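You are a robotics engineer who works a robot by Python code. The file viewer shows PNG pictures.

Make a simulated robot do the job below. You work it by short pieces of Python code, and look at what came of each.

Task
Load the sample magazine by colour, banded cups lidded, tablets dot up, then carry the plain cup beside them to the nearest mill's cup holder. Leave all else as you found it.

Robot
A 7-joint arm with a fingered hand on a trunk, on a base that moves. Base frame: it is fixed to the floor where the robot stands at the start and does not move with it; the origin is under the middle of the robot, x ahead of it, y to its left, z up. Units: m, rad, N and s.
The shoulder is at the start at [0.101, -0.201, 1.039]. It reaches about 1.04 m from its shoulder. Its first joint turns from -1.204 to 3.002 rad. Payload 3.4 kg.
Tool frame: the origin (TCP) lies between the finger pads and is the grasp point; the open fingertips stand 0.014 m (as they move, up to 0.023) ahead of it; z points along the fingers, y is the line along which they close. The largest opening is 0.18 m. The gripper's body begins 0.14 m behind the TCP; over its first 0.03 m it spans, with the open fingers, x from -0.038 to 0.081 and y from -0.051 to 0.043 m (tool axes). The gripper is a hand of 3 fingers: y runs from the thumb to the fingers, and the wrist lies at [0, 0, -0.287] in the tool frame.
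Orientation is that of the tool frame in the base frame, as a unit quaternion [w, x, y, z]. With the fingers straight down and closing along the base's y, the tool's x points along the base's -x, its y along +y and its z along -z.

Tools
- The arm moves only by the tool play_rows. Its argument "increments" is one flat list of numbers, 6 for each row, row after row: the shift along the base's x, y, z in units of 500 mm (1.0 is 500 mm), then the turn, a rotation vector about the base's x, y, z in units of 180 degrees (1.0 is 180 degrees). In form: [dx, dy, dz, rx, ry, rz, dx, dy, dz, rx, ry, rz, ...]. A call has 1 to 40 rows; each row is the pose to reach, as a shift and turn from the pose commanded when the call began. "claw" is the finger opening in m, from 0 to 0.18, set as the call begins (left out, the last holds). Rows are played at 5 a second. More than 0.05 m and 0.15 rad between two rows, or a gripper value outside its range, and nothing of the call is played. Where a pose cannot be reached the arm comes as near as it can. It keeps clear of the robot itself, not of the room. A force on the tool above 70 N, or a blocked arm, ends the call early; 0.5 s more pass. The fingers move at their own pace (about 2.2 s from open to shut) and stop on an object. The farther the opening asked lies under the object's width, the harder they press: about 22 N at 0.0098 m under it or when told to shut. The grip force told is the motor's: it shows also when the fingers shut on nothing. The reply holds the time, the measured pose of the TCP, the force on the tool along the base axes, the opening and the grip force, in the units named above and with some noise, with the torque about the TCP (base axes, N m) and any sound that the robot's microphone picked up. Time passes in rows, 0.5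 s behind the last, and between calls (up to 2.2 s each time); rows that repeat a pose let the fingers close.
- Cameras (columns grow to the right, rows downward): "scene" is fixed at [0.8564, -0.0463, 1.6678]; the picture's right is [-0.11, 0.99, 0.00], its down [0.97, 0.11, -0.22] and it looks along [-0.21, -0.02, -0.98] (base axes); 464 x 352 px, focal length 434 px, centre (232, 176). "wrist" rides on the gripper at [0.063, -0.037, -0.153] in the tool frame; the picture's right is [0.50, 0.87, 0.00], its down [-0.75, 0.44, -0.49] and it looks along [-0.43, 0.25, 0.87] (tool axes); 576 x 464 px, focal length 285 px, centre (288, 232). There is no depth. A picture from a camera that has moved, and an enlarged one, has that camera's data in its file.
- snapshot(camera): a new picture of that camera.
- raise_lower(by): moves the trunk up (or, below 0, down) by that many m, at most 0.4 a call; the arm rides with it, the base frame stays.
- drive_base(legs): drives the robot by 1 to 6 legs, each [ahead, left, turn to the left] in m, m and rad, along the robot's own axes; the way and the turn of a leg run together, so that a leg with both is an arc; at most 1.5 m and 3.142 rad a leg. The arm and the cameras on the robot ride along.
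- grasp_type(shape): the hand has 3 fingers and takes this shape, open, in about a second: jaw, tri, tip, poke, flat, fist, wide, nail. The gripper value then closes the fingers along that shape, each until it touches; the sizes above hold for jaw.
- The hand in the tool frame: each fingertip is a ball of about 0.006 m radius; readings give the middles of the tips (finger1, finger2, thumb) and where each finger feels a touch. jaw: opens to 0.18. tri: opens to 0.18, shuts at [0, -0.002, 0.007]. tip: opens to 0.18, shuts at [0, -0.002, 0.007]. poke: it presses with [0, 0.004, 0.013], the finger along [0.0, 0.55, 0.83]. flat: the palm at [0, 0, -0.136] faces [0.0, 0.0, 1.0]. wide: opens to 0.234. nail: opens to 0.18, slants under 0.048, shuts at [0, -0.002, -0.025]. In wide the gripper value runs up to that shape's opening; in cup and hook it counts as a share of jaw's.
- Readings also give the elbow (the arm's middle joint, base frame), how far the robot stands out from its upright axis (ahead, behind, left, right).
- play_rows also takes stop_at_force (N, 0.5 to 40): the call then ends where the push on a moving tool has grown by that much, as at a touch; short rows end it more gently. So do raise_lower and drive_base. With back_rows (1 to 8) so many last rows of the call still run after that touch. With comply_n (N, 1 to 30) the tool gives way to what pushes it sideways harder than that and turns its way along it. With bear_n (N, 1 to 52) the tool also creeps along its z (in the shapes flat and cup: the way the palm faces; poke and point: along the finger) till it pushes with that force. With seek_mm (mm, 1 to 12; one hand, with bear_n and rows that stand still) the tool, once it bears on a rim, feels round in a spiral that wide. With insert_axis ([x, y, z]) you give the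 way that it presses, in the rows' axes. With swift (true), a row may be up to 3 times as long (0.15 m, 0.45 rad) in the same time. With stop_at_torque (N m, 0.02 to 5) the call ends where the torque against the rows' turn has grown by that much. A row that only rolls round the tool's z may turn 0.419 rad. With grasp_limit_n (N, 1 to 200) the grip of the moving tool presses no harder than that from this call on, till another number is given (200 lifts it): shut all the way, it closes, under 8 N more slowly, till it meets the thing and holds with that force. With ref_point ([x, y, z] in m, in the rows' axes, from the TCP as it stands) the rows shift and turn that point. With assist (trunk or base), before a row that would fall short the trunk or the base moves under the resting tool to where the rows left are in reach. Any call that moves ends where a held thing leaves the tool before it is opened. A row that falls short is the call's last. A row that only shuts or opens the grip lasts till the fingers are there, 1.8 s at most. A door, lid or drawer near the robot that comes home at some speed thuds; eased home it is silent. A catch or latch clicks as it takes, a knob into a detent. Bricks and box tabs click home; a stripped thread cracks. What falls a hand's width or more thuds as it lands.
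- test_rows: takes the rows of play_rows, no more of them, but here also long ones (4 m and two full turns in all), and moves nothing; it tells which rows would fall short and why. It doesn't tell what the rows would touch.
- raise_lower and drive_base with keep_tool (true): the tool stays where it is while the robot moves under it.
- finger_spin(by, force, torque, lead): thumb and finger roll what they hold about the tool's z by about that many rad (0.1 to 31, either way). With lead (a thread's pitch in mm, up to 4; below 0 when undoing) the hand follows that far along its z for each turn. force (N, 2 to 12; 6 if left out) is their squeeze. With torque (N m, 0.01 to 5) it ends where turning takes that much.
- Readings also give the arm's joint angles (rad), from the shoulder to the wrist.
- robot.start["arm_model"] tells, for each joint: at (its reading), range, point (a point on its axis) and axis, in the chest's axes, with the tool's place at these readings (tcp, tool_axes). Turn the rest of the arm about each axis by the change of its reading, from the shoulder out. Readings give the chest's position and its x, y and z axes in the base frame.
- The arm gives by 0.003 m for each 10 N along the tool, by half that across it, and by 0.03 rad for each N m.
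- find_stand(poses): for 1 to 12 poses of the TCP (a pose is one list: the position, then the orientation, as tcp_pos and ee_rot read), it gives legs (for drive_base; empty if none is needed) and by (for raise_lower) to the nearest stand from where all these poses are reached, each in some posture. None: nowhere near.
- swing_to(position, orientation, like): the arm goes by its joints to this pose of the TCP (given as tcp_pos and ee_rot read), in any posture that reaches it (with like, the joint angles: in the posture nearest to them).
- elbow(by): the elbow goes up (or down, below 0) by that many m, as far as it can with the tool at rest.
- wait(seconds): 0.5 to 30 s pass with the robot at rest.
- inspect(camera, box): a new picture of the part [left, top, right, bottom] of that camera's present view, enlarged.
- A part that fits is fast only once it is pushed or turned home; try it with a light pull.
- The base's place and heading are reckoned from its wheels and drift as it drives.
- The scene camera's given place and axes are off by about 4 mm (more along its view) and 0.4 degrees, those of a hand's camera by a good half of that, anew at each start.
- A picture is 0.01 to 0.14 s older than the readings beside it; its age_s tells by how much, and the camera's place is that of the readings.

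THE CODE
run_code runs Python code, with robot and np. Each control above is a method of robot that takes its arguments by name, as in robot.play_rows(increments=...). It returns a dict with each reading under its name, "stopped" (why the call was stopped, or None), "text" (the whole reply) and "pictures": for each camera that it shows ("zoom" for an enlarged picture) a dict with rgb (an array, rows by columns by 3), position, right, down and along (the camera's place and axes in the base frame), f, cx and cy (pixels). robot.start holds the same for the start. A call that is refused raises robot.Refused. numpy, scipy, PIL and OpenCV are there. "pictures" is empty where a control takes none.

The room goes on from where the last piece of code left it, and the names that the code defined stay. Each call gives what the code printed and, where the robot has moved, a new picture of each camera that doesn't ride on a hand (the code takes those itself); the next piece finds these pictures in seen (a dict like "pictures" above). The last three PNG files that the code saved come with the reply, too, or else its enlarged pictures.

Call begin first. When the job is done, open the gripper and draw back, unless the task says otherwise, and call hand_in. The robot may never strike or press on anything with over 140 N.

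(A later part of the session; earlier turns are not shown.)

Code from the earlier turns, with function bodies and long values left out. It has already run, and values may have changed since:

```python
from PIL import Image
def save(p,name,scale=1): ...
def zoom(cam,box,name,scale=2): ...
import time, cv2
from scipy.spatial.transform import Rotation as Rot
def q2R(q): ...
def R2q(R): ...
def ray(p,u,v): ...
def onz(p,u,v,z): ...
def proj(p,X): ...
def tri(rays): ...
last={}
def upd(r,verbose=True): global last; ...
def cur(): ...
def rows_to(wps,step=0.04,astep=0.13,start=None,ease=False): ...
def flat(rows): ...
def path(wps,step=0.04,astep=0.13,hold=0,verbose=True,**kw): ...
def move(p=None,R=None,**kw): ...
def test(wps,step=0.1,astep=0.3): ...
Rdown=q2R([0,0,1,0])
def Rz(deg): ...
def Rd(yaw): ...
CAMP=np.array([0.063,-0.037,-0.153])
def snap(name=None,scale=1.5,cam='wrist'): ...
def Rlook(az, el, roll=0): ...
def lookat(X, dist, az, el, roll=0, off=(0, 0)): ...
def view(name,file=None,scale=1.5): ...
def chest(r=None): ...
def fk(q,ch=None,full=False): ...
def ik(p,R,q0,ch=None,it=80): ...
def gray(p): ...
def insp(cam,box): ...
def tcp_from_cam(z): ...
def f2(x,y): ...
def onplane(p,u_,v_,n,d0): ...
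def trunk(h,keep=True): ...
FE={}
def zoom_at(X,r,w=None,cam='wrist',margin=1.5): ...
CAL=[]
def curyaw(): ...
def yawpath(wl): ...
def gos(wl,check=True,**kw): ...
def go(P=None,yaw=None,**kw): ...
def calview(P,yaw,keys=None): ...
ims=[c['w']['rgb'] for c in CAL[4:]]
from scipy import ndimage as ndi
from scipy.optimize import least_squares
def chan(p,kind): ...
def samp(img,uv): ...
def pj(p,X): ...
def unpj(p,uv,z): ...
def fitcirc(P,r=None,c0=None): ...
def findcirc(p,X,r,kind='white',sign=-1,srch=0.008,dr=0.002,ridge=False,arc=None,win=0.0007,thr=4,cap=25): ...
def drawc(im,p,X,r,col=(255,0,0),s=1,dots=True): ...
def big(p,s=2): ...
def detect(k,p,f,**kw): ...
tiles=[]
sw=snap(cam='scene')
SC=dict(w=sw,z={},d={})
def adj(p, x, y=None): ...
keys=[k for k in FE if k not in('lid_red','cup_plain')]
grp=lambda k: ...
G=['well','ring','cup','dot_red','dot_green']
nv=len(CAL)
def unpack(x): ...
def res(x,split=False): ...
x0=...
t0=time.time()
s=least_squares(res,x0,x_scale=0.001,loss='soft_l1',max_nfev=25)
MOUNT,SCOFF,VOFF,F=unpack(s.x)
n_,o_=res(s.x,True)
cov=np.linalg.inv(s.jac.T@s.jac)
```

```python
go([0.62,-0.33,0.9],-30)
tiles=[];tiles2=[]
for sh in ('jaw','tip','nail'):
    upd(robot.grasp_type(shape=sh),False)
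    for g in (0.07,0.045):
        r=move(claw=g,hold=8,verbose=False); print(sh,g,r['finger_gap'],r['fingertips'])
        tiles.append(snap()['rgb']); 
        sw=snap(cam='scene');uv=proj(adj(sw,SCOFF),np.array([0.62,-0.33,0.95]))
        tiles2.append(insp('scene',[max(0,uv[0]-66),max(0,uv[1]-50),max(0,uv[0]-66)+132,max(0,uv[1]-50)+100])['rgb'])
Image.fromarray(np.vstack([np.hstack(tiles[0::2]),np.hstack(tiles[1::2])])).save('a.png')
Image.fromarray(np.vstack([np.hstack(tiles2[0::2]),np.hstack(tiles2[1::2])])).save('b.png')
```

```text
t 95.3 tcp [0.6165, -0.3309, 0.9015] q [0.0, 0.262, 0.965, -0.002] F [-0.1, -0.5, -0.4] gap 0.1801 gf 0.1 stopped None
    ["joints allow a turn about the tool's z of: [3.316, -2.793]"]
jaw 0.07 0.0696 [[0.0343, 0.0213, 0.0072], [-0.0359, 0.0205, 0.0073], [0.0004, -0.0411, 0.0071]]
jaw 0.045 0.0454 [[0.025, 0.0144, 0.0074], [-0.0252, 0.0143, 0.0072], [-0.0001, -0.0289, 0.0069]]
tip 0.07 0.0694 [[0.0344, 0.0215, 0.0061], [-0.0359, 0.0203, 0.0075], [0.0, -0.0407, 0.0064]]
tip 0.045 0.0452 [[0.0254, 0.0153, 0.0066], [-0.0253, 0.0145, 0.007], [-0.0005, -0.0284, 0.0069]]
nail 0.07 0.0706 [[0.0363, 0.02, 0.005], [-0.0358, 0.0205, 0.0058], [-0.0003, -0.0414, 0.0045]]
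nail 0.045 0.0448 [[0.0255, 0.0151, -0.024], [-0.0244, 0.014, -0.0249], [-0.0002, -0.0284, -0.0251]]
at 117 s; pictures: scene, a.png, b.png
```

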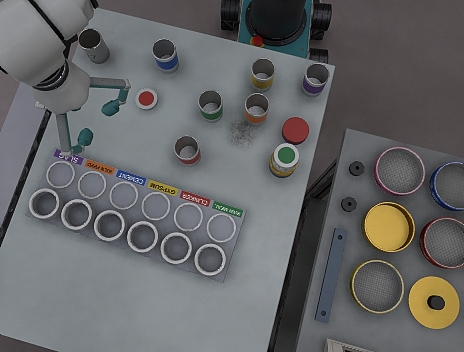

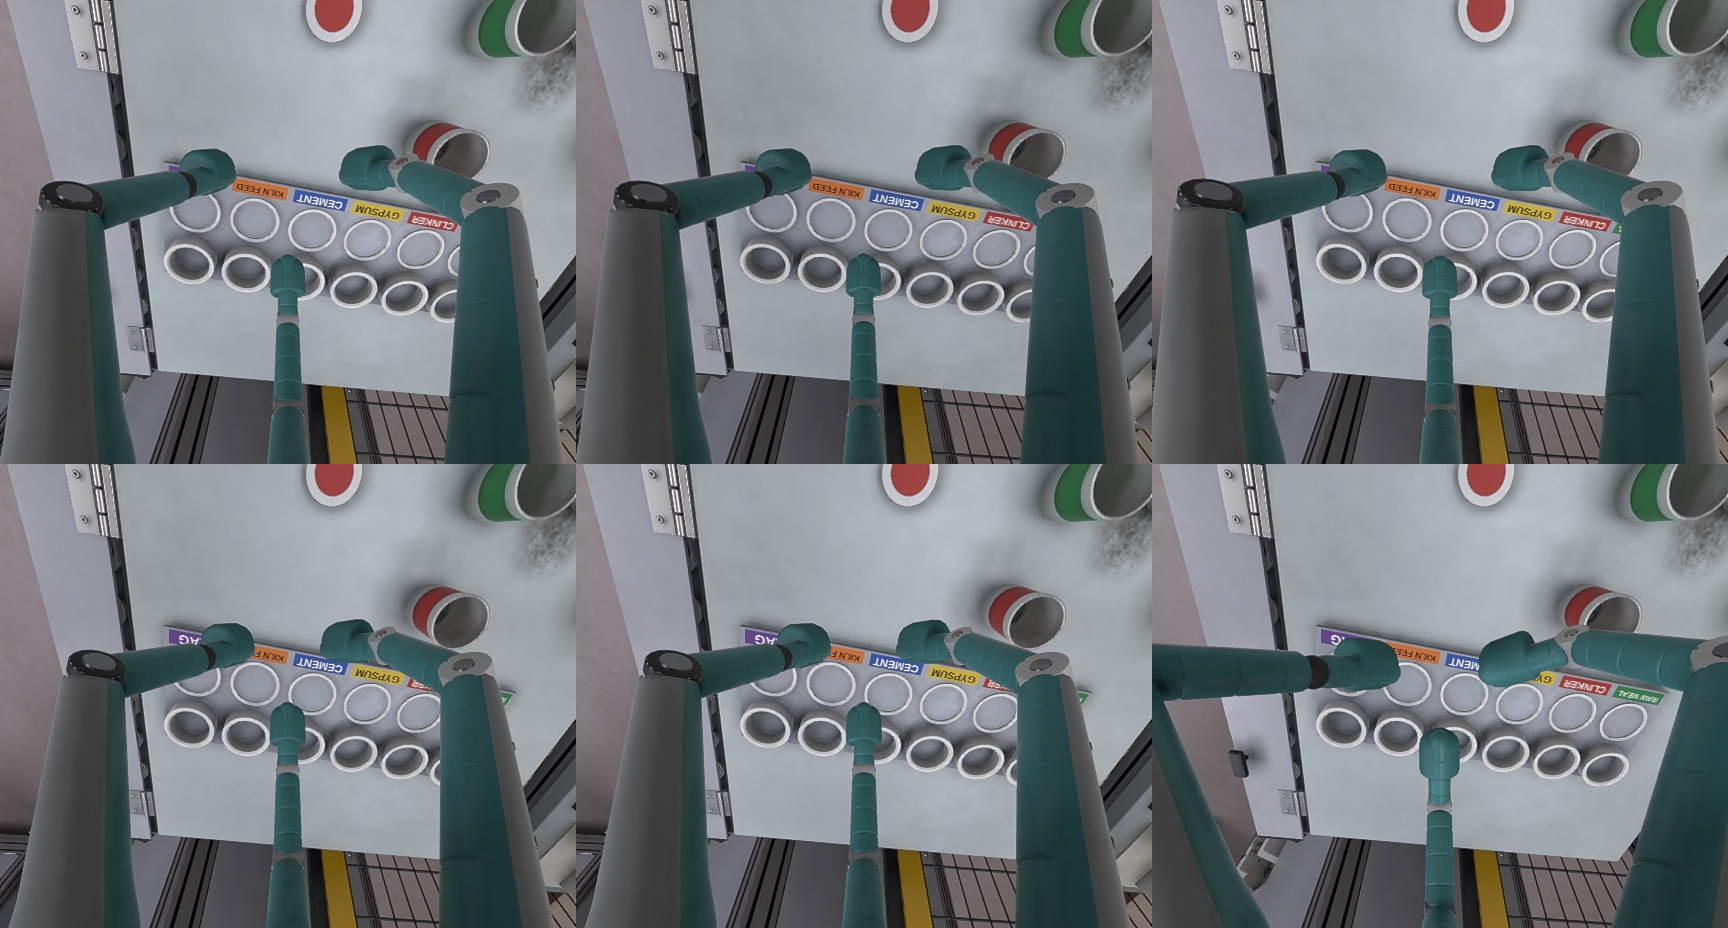

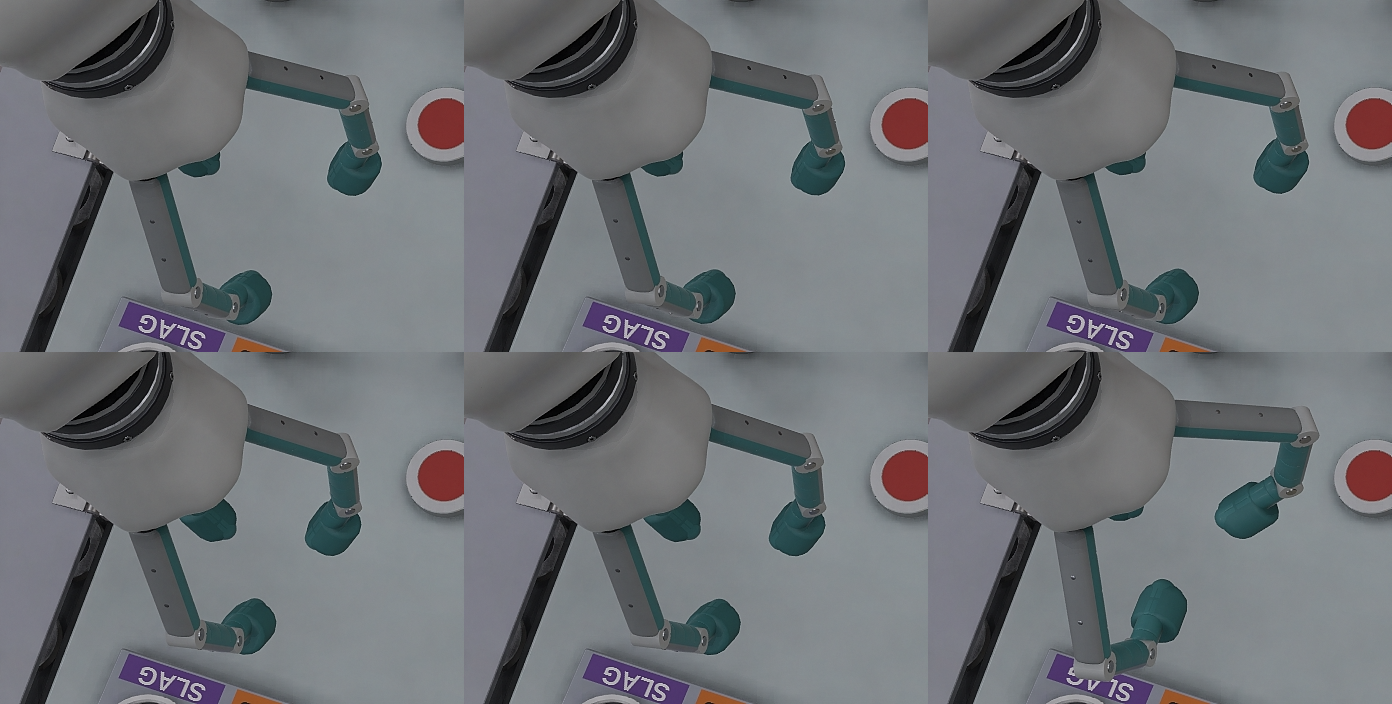

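```python
upd(robot.grasp_type(shape='jaw'),False)
def toolcam(p):
    # picture's camera in the tool frame (nominal mount + correction)
    q=dict(p); q.update(position=CAMP.copy(),right=CAMR0[:,0],down=CAMR0[:,1],along=CAMR0[:,2]); return adj(q,MOUNT)
# mean mount over views
Ms=[q2R(c['r']['ee_rot']).inv().as_matrix()@np.stack([c['w']['right'],c['w']['down'],c['w']['along']],1) for c in CAL]
CAMR0=Rot.from_matrix(Ms).mean().as_matrix();print(CAMR0)
print(np.array([q2R(c['r']['ee_rot']).inv().apply(c['w']['position']-c['r']['tcp_pos']) for c in CAL]))
def rect(p,O,U,V,ur,vr,res):
    us=np.arange(ur[0],ur[1],res);vs=np.arange(vr[0],vr[1],res)
    W=O+us[None,:,None]*U+vs[:,None,None]*V
    uv=pj(p,W).astype(np.float32)-0.5
    return cv2.remap(p['rgb'].astype(np.uint8),uv[...,0],uv[...,1],cv2.INTER_CUBIC)
tiles=[]
for g in (0.075,0.056):
    r=move(claw=g,hold=8,verbose=False);print(r['fingertips'])
    z=toolcam(insp('wrist',[0,80,290,313]))
    im=rect(z,np.zeros(3),np.array([0,-1.,0]),np.array([0,0,1.]),(0,0.12),(-0.1,0.03),0.0002)
    for i in range(13):
        cv2.line(im,(i*50,0),(i*50,650),(255,255,0),1);cv2.putText(im,str(i*10),(i*50+2,12),0,0.4,(255,0,0))
        cv2.line(im,(0,i*50),(600,i*50),(255,255,0),1);cv2.putText(im,str(i*10-100),(2,i*50-2),0,0.4,(255,0,0))
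    t=r['fingertips'][2];cv2.circle(im,(int(-t[1]/0.0002),int((t[2]+0.1)/0.0002)),30,(255,0,0),1)
    tiles.append(im)
Image.fromarray(np.hstack(tiles)).save('a.png')
za=zoom('wrist',[170,120,266,197],'b.png',1.5)
```

```text
[[ 0.5004 -0.7535 -0.4265]
 [ 0.8658  0.4358  0.2458]
 [ 0.0007 -0.4922  0.8705]]
[[ 0.0625 -0.0363 -0.1522]
 [ 0.0622 -0.0357 -0.1519]
 [ 0.0633 -0.0373 -0.1519]
 [ 0.0627 -0.0362 -0.153 ]
 [ 0.0645 -0.036  -0.1534]
 [ 0.0641 -0.0338 -0.1531]
 [ 0.0632 -0.0369 -0.152 ]
 [ 0.064  -0.0366 -0.1532]]
[[0.0385, 0.0216, 0.0068], [-0.0376, 0.0214, 0.0069], [-0.0003, -0.045, 0.0071]]
[[0.0285, 0.017, 0.0074], [-0.0294, 0.0168, 0.0069], [-0.0002, -0.0338, 0.0079]]
at 124 s; pictures: scene, a.png, b.png
```

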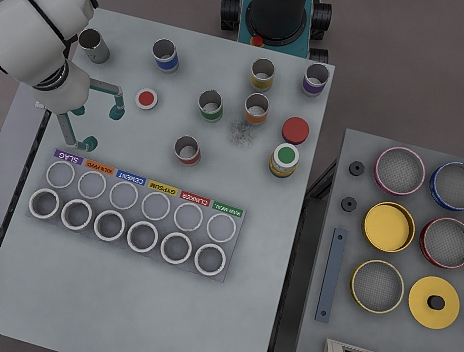

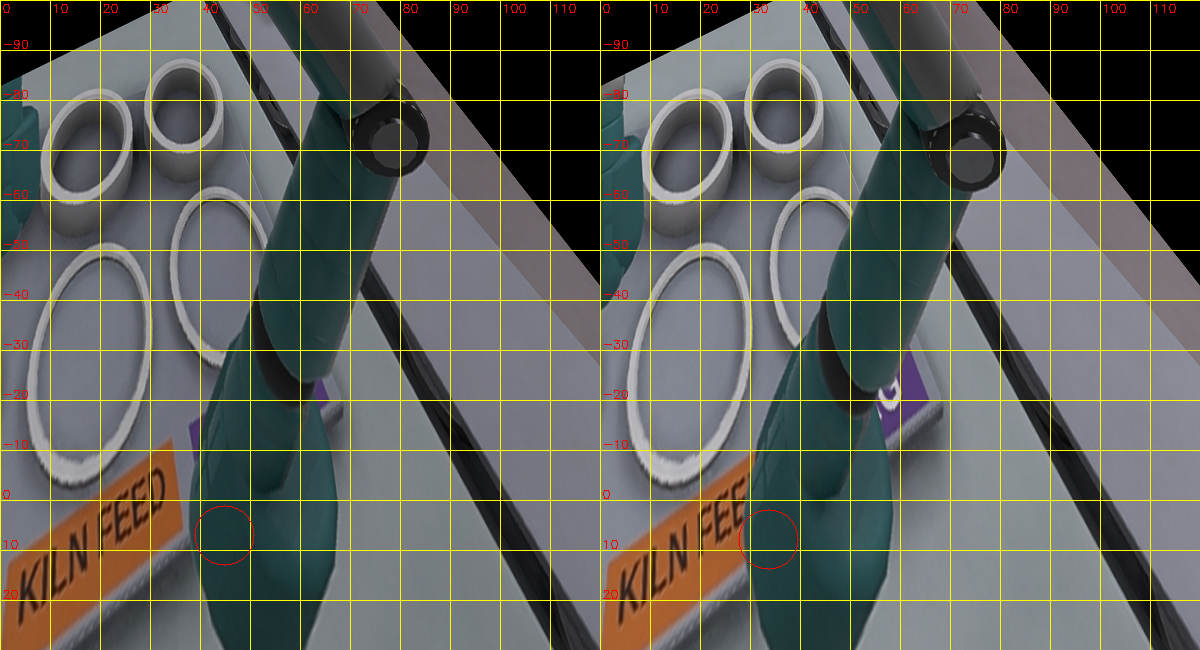

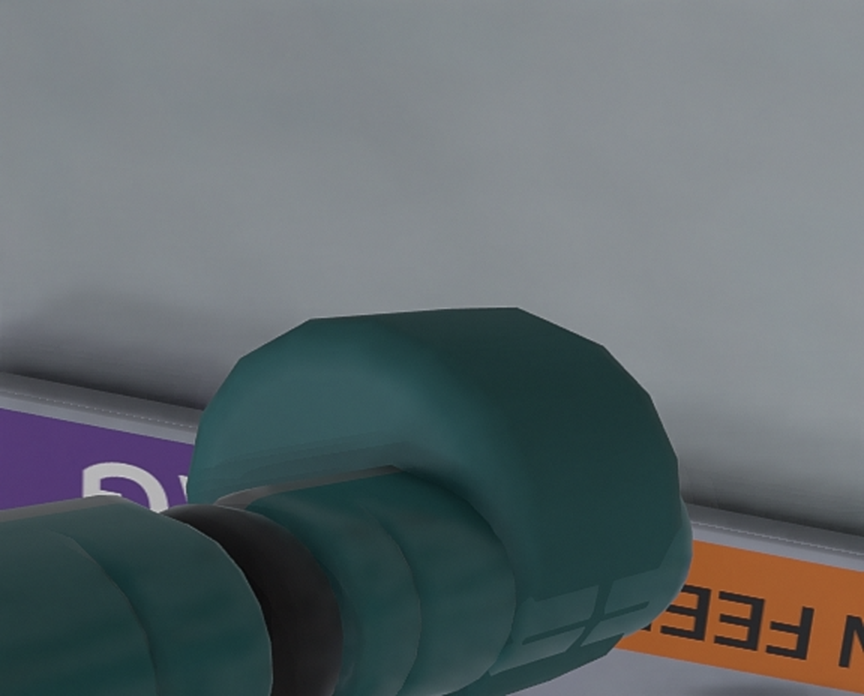

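```python
go([0.55,-0.39,0.765],-30)
r=move([0.55,-0.39,0.725],step=0.002,stop_at_force=3); print(r['text'])
r=upd(robot.wait(seconds=1)); print(r['text'])
wt=view('touch','a.png')
print(tcp_from_cam(wt))
```

```text
t 125.8 tcp [0.5512, -0.3894, 0.7661] q [-0.002, 0.259, 0.966, -0.001] F [-0.7, -0.4, -0.2] gap 0.055 gf 0.1 stopped None
    ["joints allow a turn about the tool's z of: [3.142, -2.618]"]
t 129.9 tcp [0.5502, -0.3899, 0.7351] q [-0.001, 0.259, 0.966, -0.001] F [0.2, -0.4, 1.0] gap 0.0556 gf 0.2 stopped stopped in row 18: the force on the tool changed by as much as was asked; the commanded pose now lies on the row's line, as far along as the tool got
    ['touch: [[0.0289, 0.0187, 0.0147], -, [-0.0011, -0.0366, 0.0152]]', "joints allow a turn about the tool's z of: [3.142, -2.618]", "stopped in row 18: the force on the tool changed by as much as was asked; the commanded pose now lies on the row's line, as far along as the tool got"]
t: 129.9
tcp_pos: [0.5502, -0.3899, 0.7351]
ee_rot: [-0.001, 0.259, 0.966, -0.001]
force: [0.2, -0.4, 1.0]
ft_torque: [0.0, 0.01, 0.02]
finger_gap: 0.0556
gripper_force: 0.2
shape: jaw
fingertips: [[0.0285, 0.017, 0.0074], [-0.0303, 0.0167, 0.0068], [0.0002, -0.0352, 0.0081]]
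touch: [[0.0289, 0.0187, 0.0147], -, [-0.0011, -0.0366, 0.0152]]
joint angles: [1.852, 1.234, -2.157, 2.04, 1.422, -1.176, -0.229]
elbow: [0.2554, -0.5573, 1.1688]
joints allow a turn about the tool's z of: [3.142, -2.618]
trunk travel left (down, up): [-0.266, 0.276]
robot x, y, heading: [0.0528, -0.0024, -0.005]
stands out: [0.579, 0.275, 0.239, 0.642]
chest position: [0.0839, -0.0054, 1.1597]
chest axes: [[0.9942, 0.0013, -0.1077], [-0.0007, 1.0, 0.0053], [0.1077, -0.0052, 0.9942]]
stopped in row 18: the force on the tool changed by as much as was asked; the commanded pose now lies on the row's line, as far along as the tool got
t 130.9 tcp [0.5501, -0.3898, 0.7354] q [-0.001, 0.259, 0.966, -0.001] F [0.8, -0.9, 1.2] gap 0.0552 gf 0.1 stopped None
t: 130.9
tcp_pos: [0.5501, -0.3898, 0.7354]
ee_rot: [-0.001, 0.259, 0.966, -0.001]
force: [0.8, -0.9, 1.2]
mean force: [0.06, -0.23, 1.38]
ft_torque: [0.02, -0.07, 0.01]
finger_gap: 0.0552
gripper_force: 0.1
shape: jaw
fingertips: [[0.0296, 0.0173, 0.0072], [-0.0303, 0.0167, 0.0068], [0.0002, -0.0352, 0.0081]]
touch: [-, [-0.031, 0.0171, 0.0149], -]
joint angles: [1.852, 1.236, -2.157, 2.04, 1.422, -1.176, -0.229]
elbow: [0.2554, -0.5573, 1.1688]
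trunk travel left (down, up): [-0.266, 0.276]
robot x, y, heading: [0.0529, -0.0024, -0.005]
stands out: [0.578, 0.275, 0.239, 0.642]
chest position: [0.0838, -0.0054, 1.1598]
chest axes: [[0.9942, 0.0013, -0.1075], [-0.0007, 1.0, 0.0053], [0.1075, -0.0052, 0.9942]]
[ 0.5505 -0.3883  0.7344]
at 131 s; pictures: scene, a.png
```

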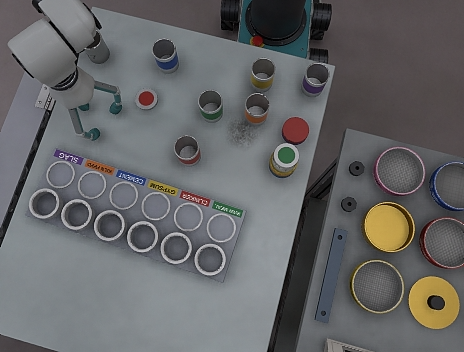

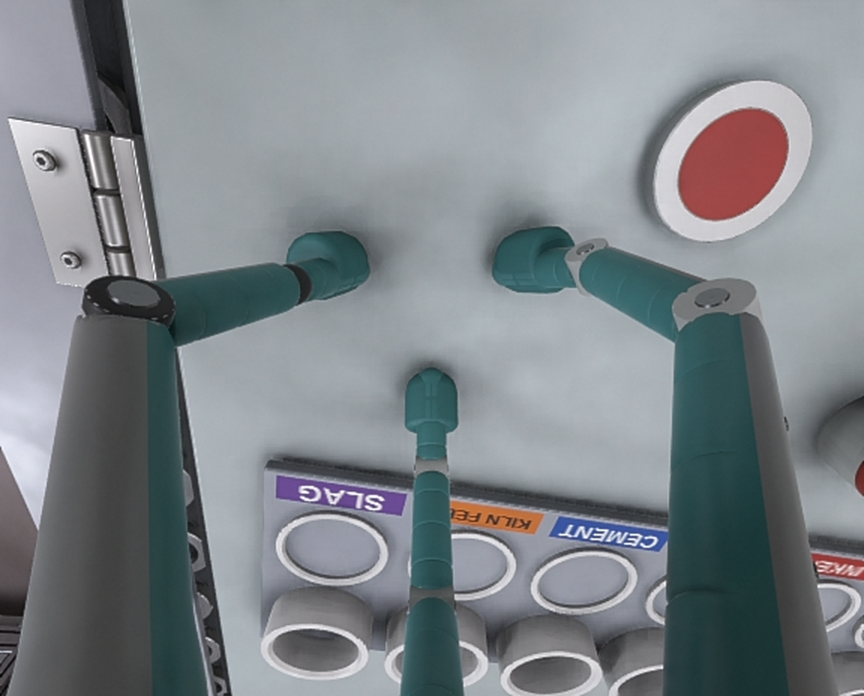

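```python
go([0.55,-0.39,0.76],-30); go([0.53,-0.38,0.76],-5); upd(robot.wait(seconds=0.7))
def W(p): return adj(p,MOUNT)
w_=W(snap());z=W(zoom_at(F['dot_red'],0.028,w_,margin=1.2))
d=findcirc(z,F['dot_red'][:3],0.0174,'sat',-1);print(d['c'],d['r'])
def sideview(p,X,r,zr,res=0.00005,halfw=0.006):
    # strip on the cylinder's side nearest to the camera
    dv=p['position']-X;a0=np.arctan2(dv[1],dv[0]);a=a0+np.radians(np.linspace(-80,80,700));zs=np.arange(zr[1],zr[0],-res)
    Wd=np.stack(np.broadcast_arrays(X[0]+r*np.cos(a)[None,:],X[1]+r*np.sin(a)[None,:],zs[:,None]),-1)
    uv=pj(p,Wd).astype(np.float32)-0.5
    im=cv2.remap(p['rgb'].astype(np.uint8),uv[...,0],uv[...,1],cv2.INTER_CUBIC)
    st=0.002 if res<0.0001 else 0.005
    for zz in np.arange(np.ceil(zr[0]/st)*st,zr[1],st):
        y=int((zr[1]-zz)/res);cv2.line(im,(330,y),(345,y),(255,0,0),1);cv2.putText(im,'%.0f'%(zz*1000),(348,y+4),0,0.4,(255,0,0))
    return im
d2=findcirc(z,d['c'],0.025,'white',-1,srch=0.001);print(d2['c'],d2['r'],d2['frac'])
im=big(z);drawc(im,z,d['c'],d['r'],s=2);drawc(im,z,d2['c'],d2['r'],s=2);Image.fromarray(im).save('a.png')
Image.fromarray(sideview(z,d['c'],0.0258,(0.715,0.738))).save('b.png')
```

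```text
t 131.6 tcp [0.5485, -0.3901, 0.7585] q [0.003, 0.258, 0.966, 0.001] F [-0.9, 0.0, -0.1] gap 0.0555 gf 0.1 stopped None
    ["joints allow a turn about the tool's z of: [3.142, -2.618]"]
t 133.0 tcp [0.531, -0.3809, 0.763] q [-0.001, 0.044, 0.999, 0.002] F [-0.4, -1.0, -0.5] gap 0.0555 gf 0.1 stopped None
    ["joints allow a turn about the tool's z of: [3.665, -2.269]"]
t 133.7 tcp [0.5311, -0.3808, 0.7625] q [-0.001, 0.044, 0.999, 0.002] F [-0.1, 0.6, 0.0] gap 0.0555 gf 0.1 stopped None
[ 0.4956 -0.2881  0.7333] 0.01745987495359425
[ 0.4956 -0.2881  0.7333] 0.024989162675881547 0.5666666666666667
at 134 s; pictures: scene, a.png, b.png
```

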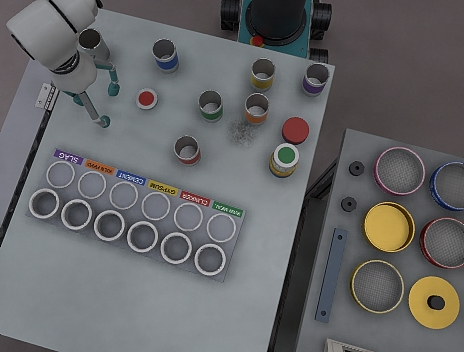

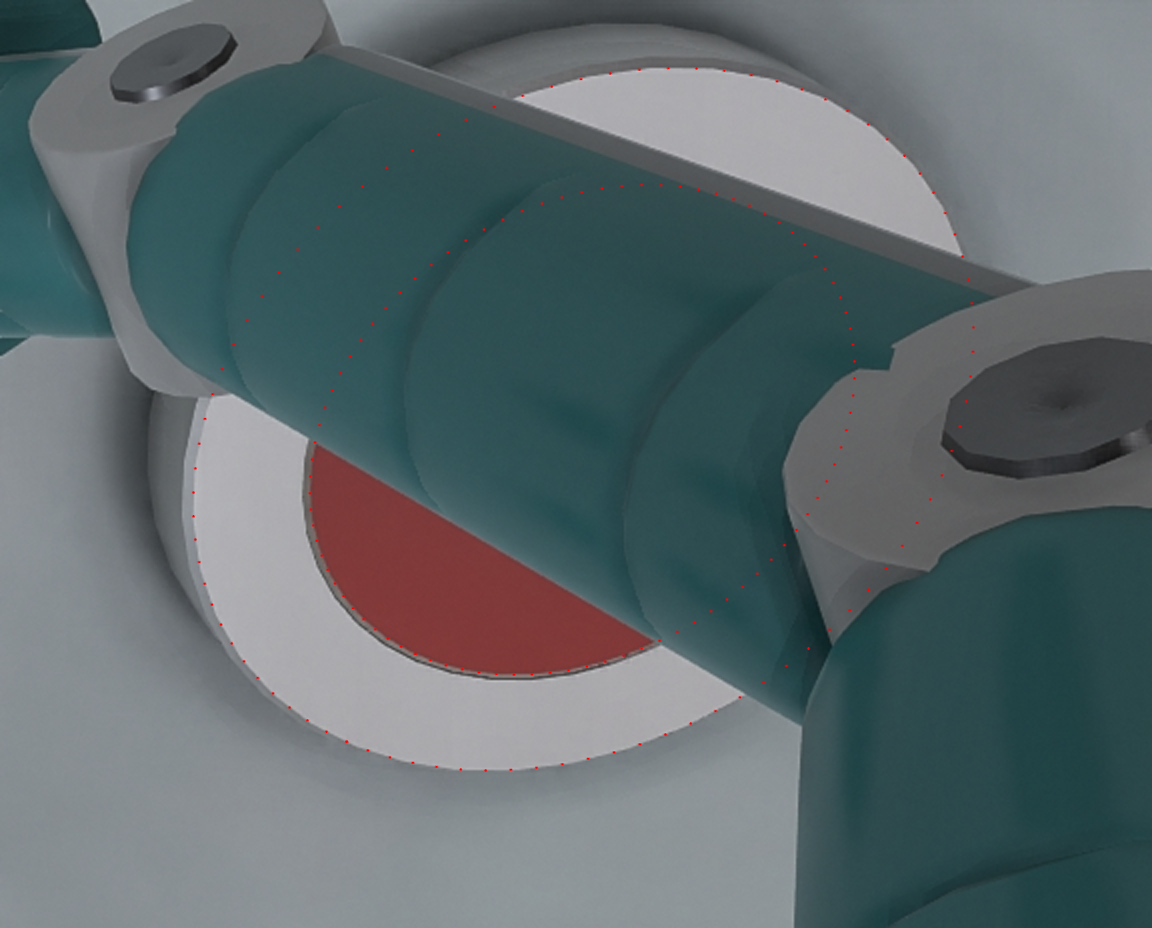

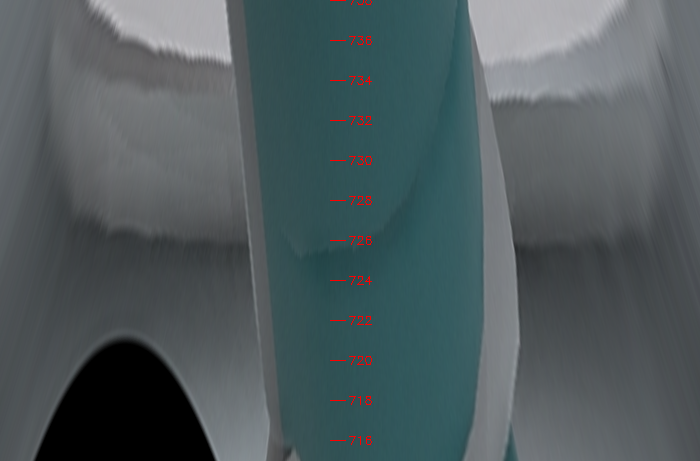

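```python
DZ=0.004
MOUNT0=MOUNT.copy(); MOUNT=MOUNT0.copy(); MOUNT[:3]+=DZ*CAMR0[2,:]
print(MOUNT)
for k in F: F[k][2]-=DZ
SCY=np.r_[0,0,-DZ,0,0,0]
def Sc(p): return adj(p,SCOFF,SCY)
gos([([0.55,-0.38,0.88],-5),([0.56,-0.1,0.88],20),([0.57,-0.07,0.84],20)],claw=0.12); upd(robot.wait(seconds=0.7))
w_=W(view('st','a.png'))
z=W(zoom_at(F['dot_green'][:3]-[0,0,0.04],0.05,w_,margin=1.3))
d=findcirc(z,F['dot_green'][:3],0.0174,'sat',-1);print(d['c'],d['r'])
im=big(z);drawc(im,z,d['c'],d['r'],s=2);Image.fromarray(im).save('b.png'); zst=z
```

```text
[ 0.     -0.0007  0.0032 -0.      0.0028 -0.0003]
t 136.8 tcp [0.57, -0.0695, 0.8409] q [-0.002, -0.174, 0.985, -0.003] F [-0.3, 0.5, 0.1] gap 0.1213 gf 0.2 stopped None
    ["joints allow a turn about the tool's z of: [3.491, -2.443]"]
t 137.5 tcp [0.57, -0.0695, 0.8406] q [-0.001, -0.175, 0.985, -0.002] F [-0.3, 0.3, -0.3] gap 0.1213 gf 0.1 stopped None
[0.6131 0.0346 0.8067] 0.017262762241030596
at 138 s; pictures: scene, a.png, b.png
```

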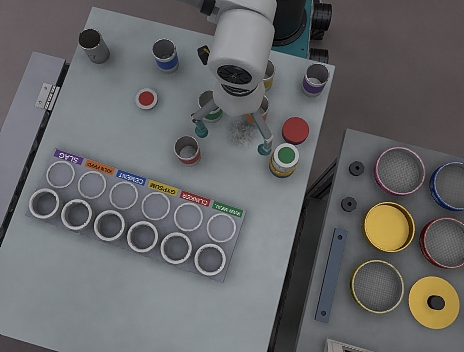

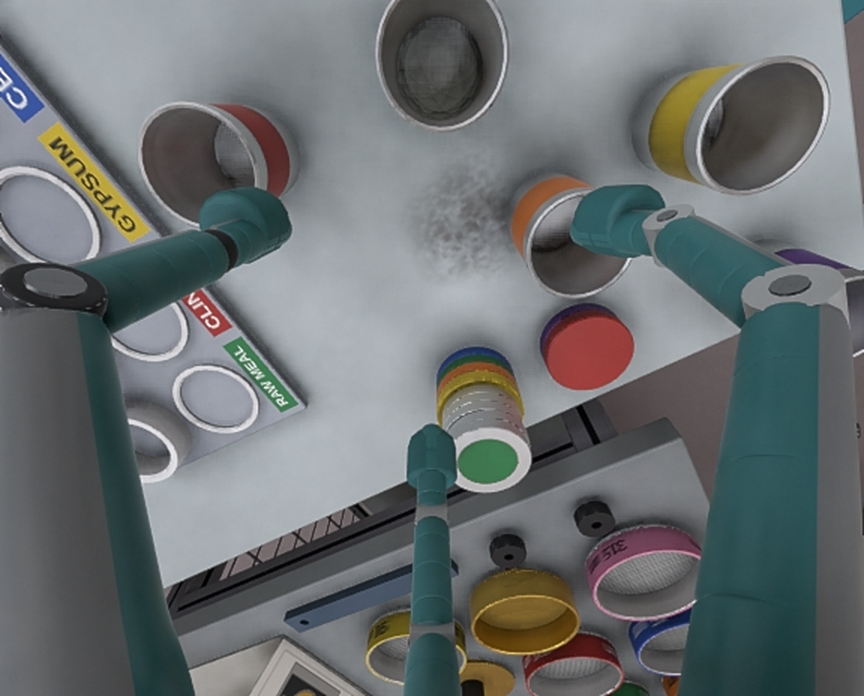

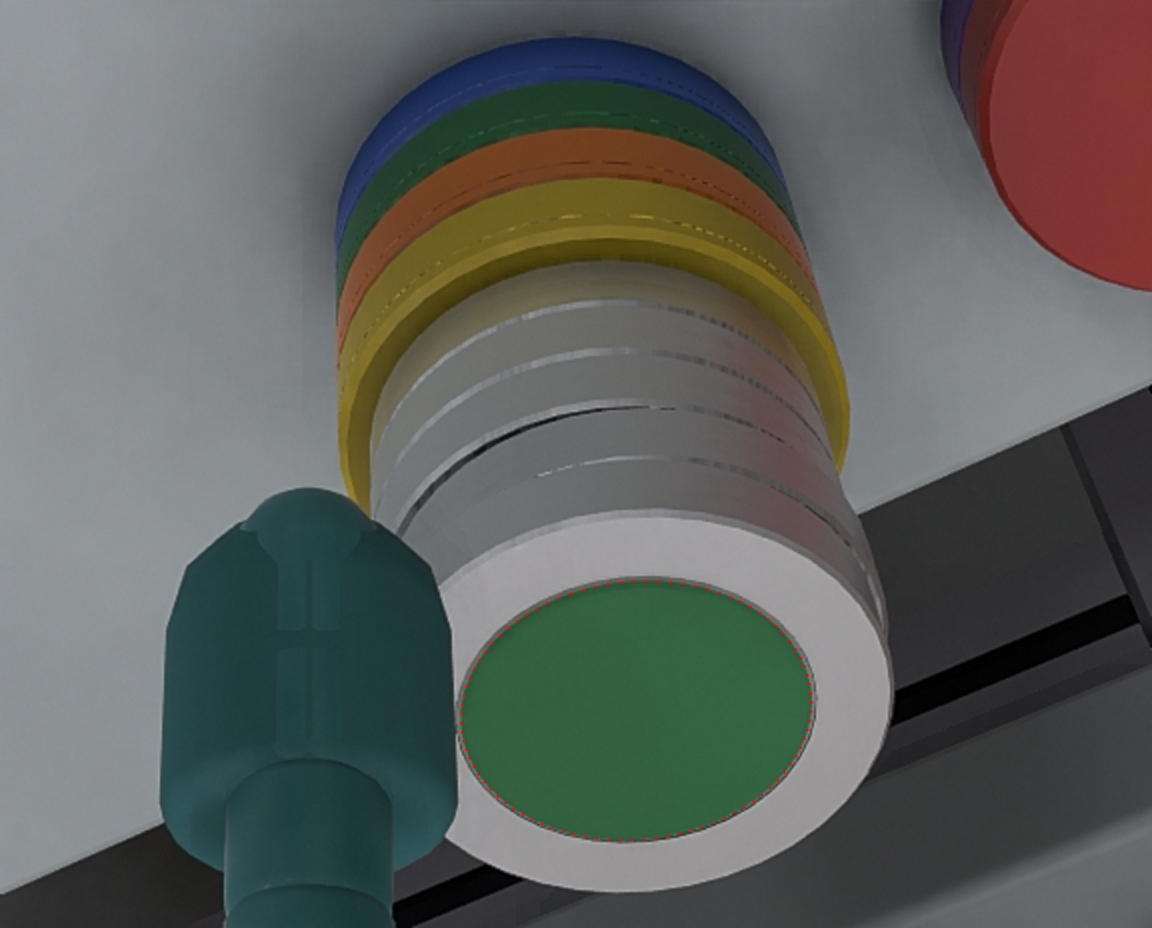

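```python
a=sideview(zst,np.array([0.6131,0.0346,0.8]),0.0256,(0.755,0.812),res=0.00008)
b=sideview(zst,np.array([0.6131,0.0346,0.8]),0.0285,(0.712,0.769),res=0.00008)
n=min(len(a),len(b));Image.fromarray(np.hstack([a[:n],b[:n]])).save('a.png')
def polar(p,X,rr,res=0.00003):
    a=np.linspace(0,2*np.pi,720);rs=np.arange(rr[1],rr[0],-res)
    Wd=np.stack(np.broadcast_arrays(X[0]+rs[:,None]*np.cos(a),X[1]+rs[:,None]*np.sin(a),X[2]),-1)
    uv=pj(p,Wd).astype(np.float32)-0.5
    im=cv2.remap(p['rgb'].astype(np.uint8),uv[...,0],uv[...,1],cv2.INTER_CUBIC)
    for r_ in np.arange(np.ceil(rr[0]*1000),rr[1]*1000):
        y=int((rr[1]-r_/1000)/res);cv2.line(im,(0,y),(12,y),(255,0,0),1);cv2.putText(im,'%d'%r_,(14,y+4),0,0.4,(255,0,0))
        for x in range(90,720,90): cv2.line(im,(x,y),(x+4,y),(255,0,0),1)
    return im
def CZ(i,k): return adj(adj(CAL[i]['z'][k],MOUNT0,VOFF[i]),np.zeros(6),SCY)
t=[polar(CZ(5,'well_red'),F['well_red'],(0.022,0.034)),polar(CZ(5,'ring_red'),F['ring_red'],(0.022,0.034)),polar(CZ(7,'cup_green'),F['cup_green'],(0.019,0.031))]
z=CZ(4,'lid_red');t.append(polar(z,np.array([0.546,0.057,0.742]),(0.021,0.033)))
n=min(map(len,t));t=[x[:n] for x in t]
Image.fromarray(np.vstack([np.hstack(t[:2]),np.hstack(t[2:])])).save('b.png')
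t=[sideview(CZ(0,'well_green'),F['well_green'][:3],0.0318,(0.72,0.76),res=0.00008),sideview(CZ(0,'ring_green'),F['ring_green'][:3],0.0308,(0.72,0.76),res=0.00008)]
Image.fromarray(np.hstack(t)).save('c.png')
```

```text
at 138 s; pictures: a.png, b.png, c.png
```

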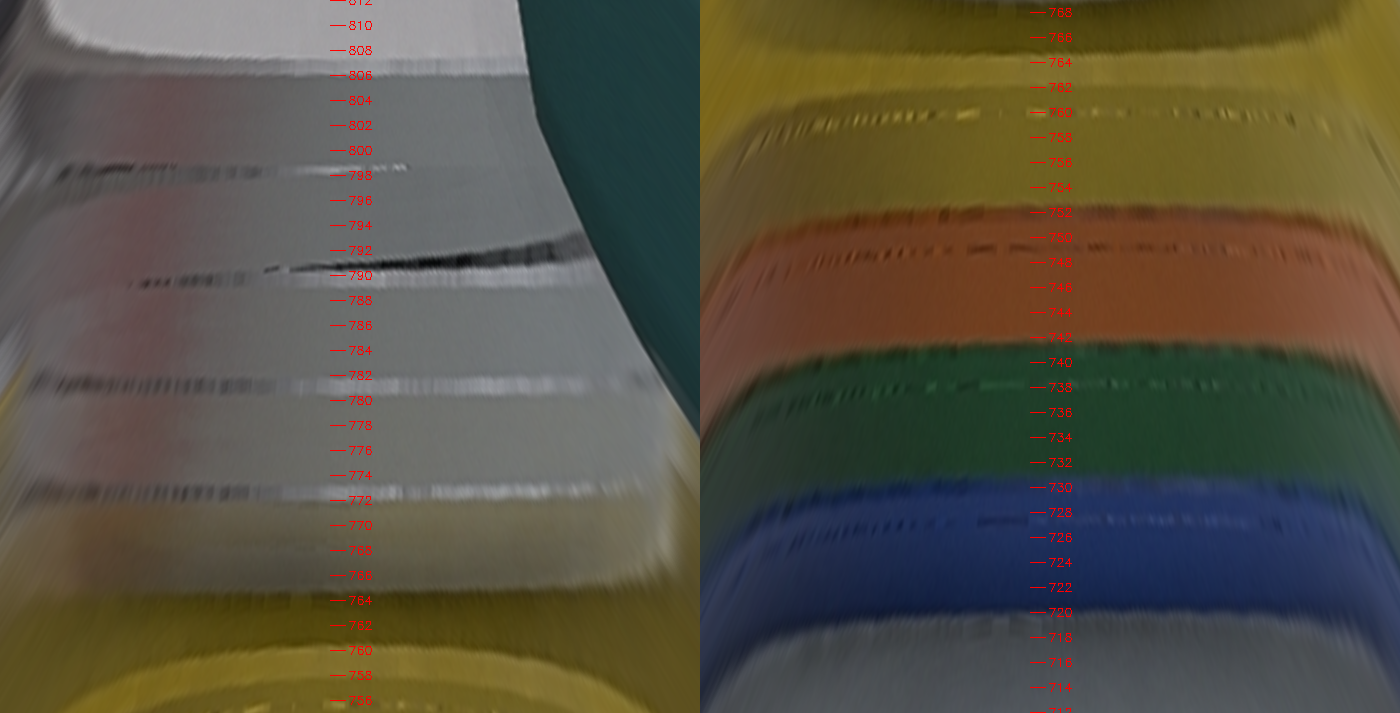

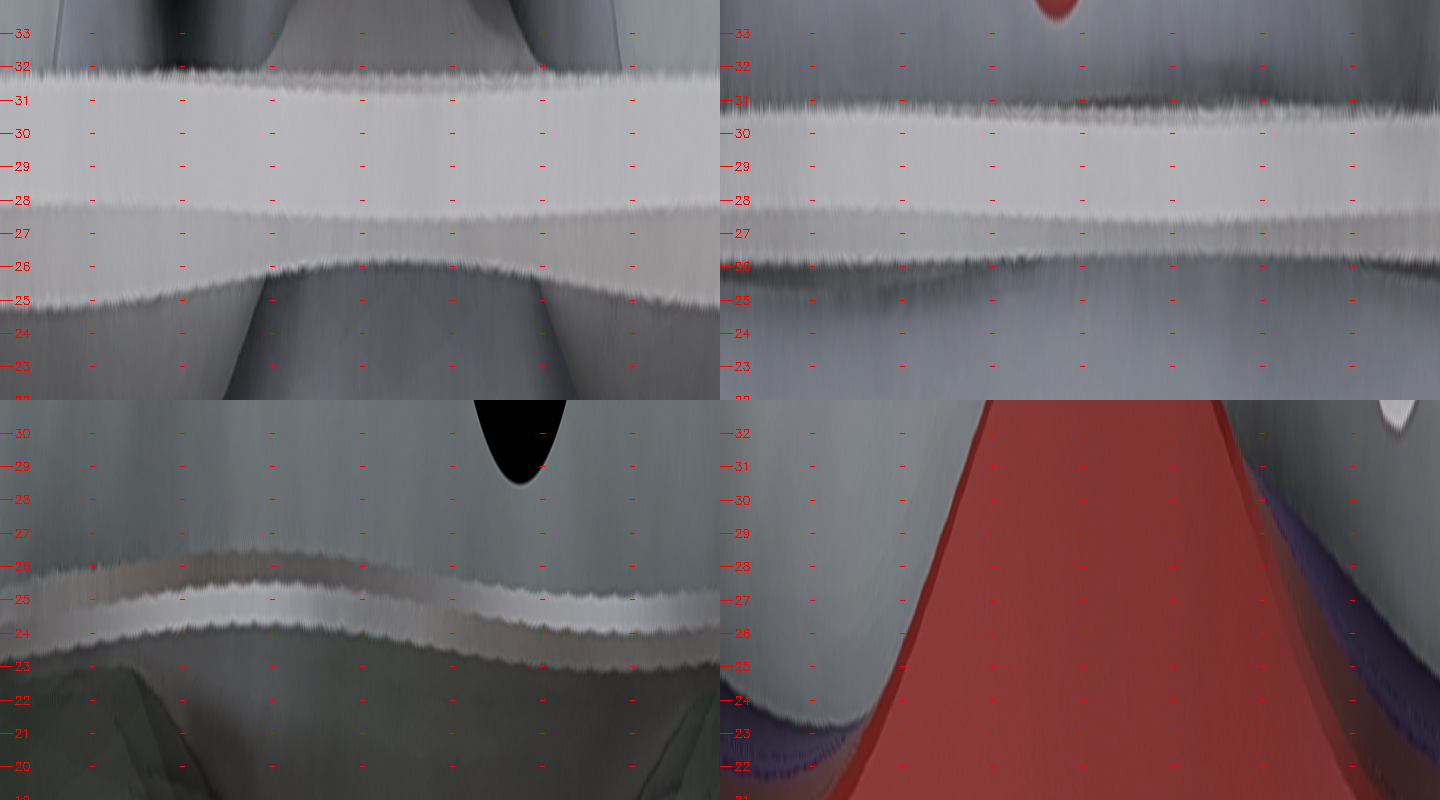

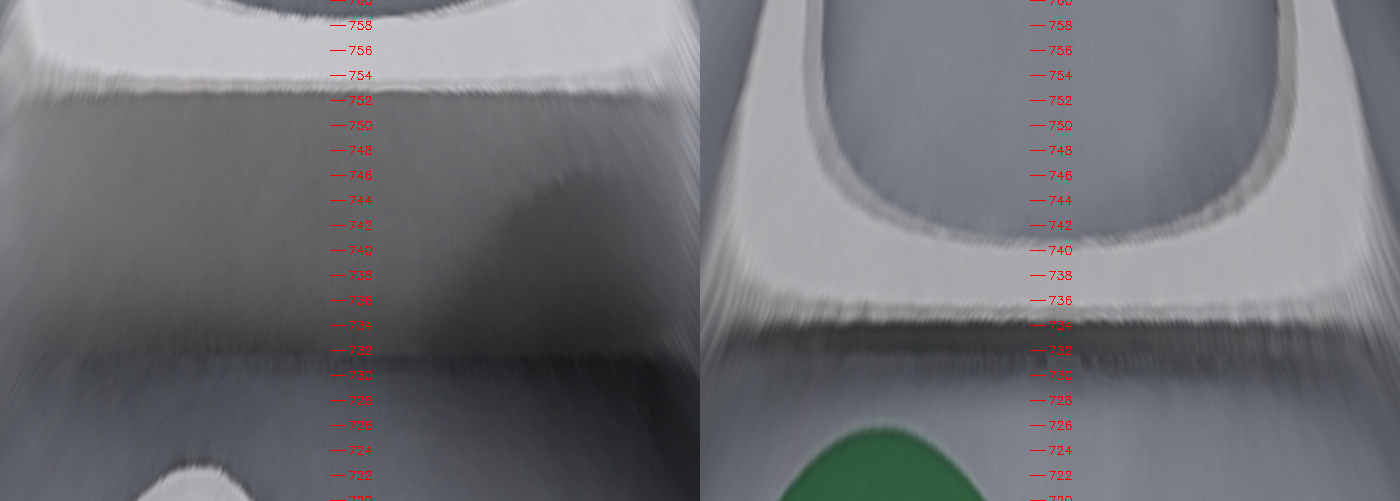

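```python
ZT=0.7205; RDOT=0.0174
def nudge(d,step=0.02,hold=0,verbose=False,n=None,**kw):
    d=np.array(d,float);n=n or max(1,int(np.ceil(np.linalg.norm(d)/step)))
    rows=[np.r_[d*i/n/0.5,0,0,0] for i in range(1,n+1)]+[np.r_[d/0.5,0,0,0]]*hold
    r=robot.play_rows(increments=flat(rows),**kw);upd(r,False)
    if verbose: rep()
    return r
def rep():
    r=last;skip=('t','tcp_pos','ee_rot','force','finger_gap','gripper_force','shape','joint angles','elbow','trunk travel left (down, up)','robot x, y, heading','stands out','chest position','chest axes',"joints allow a turn about the tool's z of",'ft_torque')
    print('t',r['t'],'tcp',r['tcp_pos'],'q',r['ee_rot'],'F',r['force'],'gap',r['finger_gap'],'gf',r['gripper_force'],[l for l in r['text'].split('\n') if l.split(':')[0] not in skip])
def rest(s=0.6): return upd(robot.wait(seconds=s),False)
def fit3d(p,uv,r,X0,tilt=False):
    def f(x):
        if tilt:
            n=np.array([x[3],x[4],1.]);n/=np.linalg.norm(n)
        else: n=np.array([0,0,1.])
        d=p['along']+np.outer((uv[:,0]-p['cx'])/p['f'],p['right'])+np.outer((uv[:,1]-p['cy'])/p['f'],p['down'])
        P=p['position']+d*((x[:3]-p['position'])@n/(d@n))[:,None]
        return (np.linalg.norm(P-x[:3],axis=1)-r)*1000
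    s=least_squares(f,np.r_[X0[:3],[0,0]] if tilt else X0[:3],loss='cauchy',f_scale=0.1,x_scale=0.001)
    return s.x,float(np.median(np.abs(s.fun)))
def camtcp(w):
    # tcp position and rotation that belong to the (corrected) picture w
    C=np.stack([w['right'],w['down'],w['along']],1);tc=toolcam(dict(w));Ct=np.stack([tc['right'],tc['down'],tc['along']],1)
    Rm=C@Ct.T;return w['position']-Rm@tc['position'],Rm
def meas(w,X,r,kind='white',sign=-1,margin=1.5,srch=0.005,dr=0.0006,tilt=False,**kw):
    z=zoom_at(X,r,w,margin=margin)
    if z is None: return None
    z=W(z);d=findcirc(z,np.array(X[:3]),r,kind,sign,srch=srch,dr=dr,**kw)
    if d is None: return None
    x,e=fit3d(z,d['uv'],r,d['c'],tilt)
    return dict(X=x[:3],tilt=x[3:],c=d['c'],r=d['r'],frac=d['frac'],e=e,z=z,uv=d['uv'],R=r)
def showm(ms,name='a.png'):
    t=[]
    for m in ms:
        if m is None: continue
        im=m['z']['rgb'].copy();drawc(im,m['z'],m['X'],m['R'],col=(0,255,255));t.append(im)
    Image.fromarray(np.hstack(t)).save(name)
YT=18.35
X=F['dot_green'][:3]
gos([([0.57,-0.07,0.86],YT),(X+[0,0,0.055],YT),(X+[0,0,0.035],YT)],claw=0.066,verbose=False);rest(1)
w_=W(snap('b.png'));m=meas(w_,X,RDOT,'sat');T,Rm=camtcp(w_);print(m['X'],m['c'],m['r'],m['frac'],m['e'],T,m['X']-T);rep();showm([m])
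```

```text
[0.6158 0.0351 0.806 ] [0.6157 0.0349 0.8067] 0.017334344955350935 1.0 0.0014097356381085474 [0.6156 0.0357 0.8406] [ 0.0002 -0.0006 -0.0347]
t 140.3 tcp [0.6155, 0.0345, 0.8407] q [0.001, -0.159, 0.987, 0.0] F [-0.1, 1.5, 0.2] gap 0.0654 gf 0.0 ['mean force: [0.13, 0.14, -0.24]', 'fingertips: [[0.033, 0.0202, 0.0074], [-0.0336, 0.0197, 0.0084], [-0.0007, -0.0393, 0.0062]]']
at 140 s; pictures: scene, b.png, a.png
```

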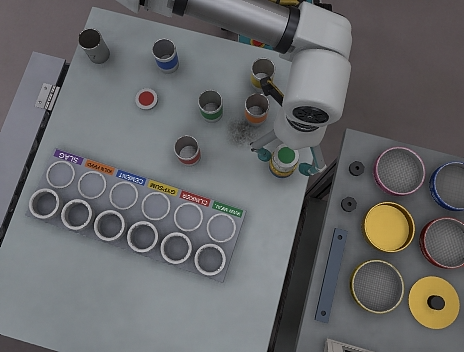

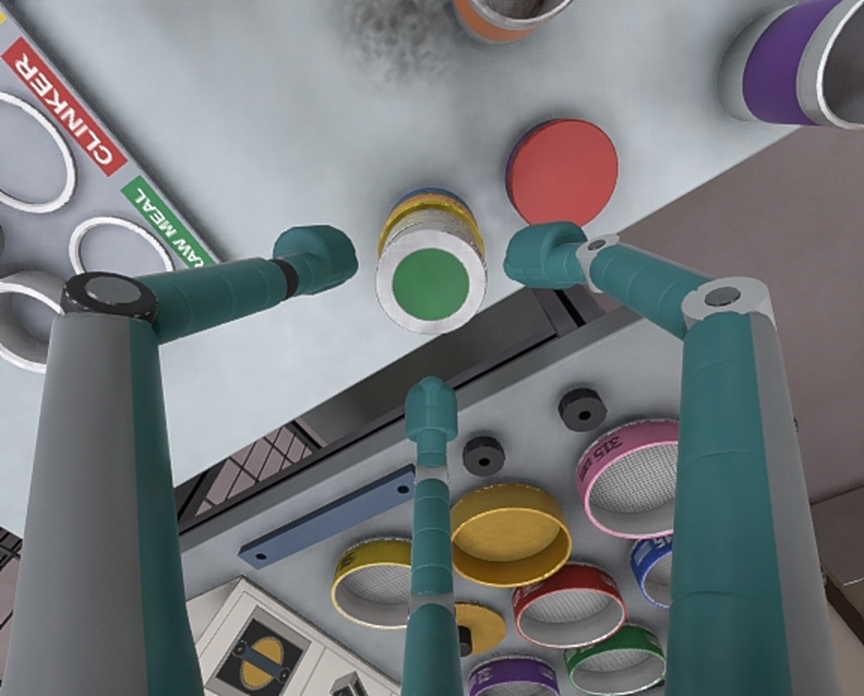

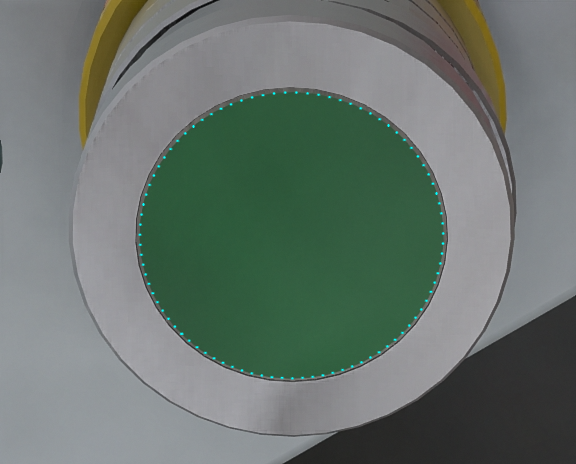

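```python
off=m['X']-T
nudge(off+[0,0,0.0042],step=0.006,hold=2);rest(0.5)
w_=W(snap('b.png'));m=meas(w_,m['X'],RDOT,'sat');T,Rm=camtcp(w_);print(m['X'],m['c'],m['r'],m['frac'],m['e'],T,m['X']-T);rep();showm([m])
```

```text
[0.6151 0.0347 0.8052] [0.6149 0.0345 0.806 ] 0.017313100242778302 1.0 0.0014092481897976655 [0.6149 0.0346 0.8082] [ 0.0003  0.0001 -0.003 ]
t 142.4 tcp [0.6144, 0.0343, 0.809] q [0.0, -0.159, 0.987, 0.0] F [0.2, 0.1, -0.2] gap 0.0654 gf 0.1 ['mean force: [-0.01, 0.37, 0.12]', 'fingertips: [[0.0348, 0.0202, 0.0089], [-0.0336, 0.0197, 0.0084], [-0.0007, -0.0393, 0.0062]]']
at 142 s; pictures: scene, b.png, a.png
```

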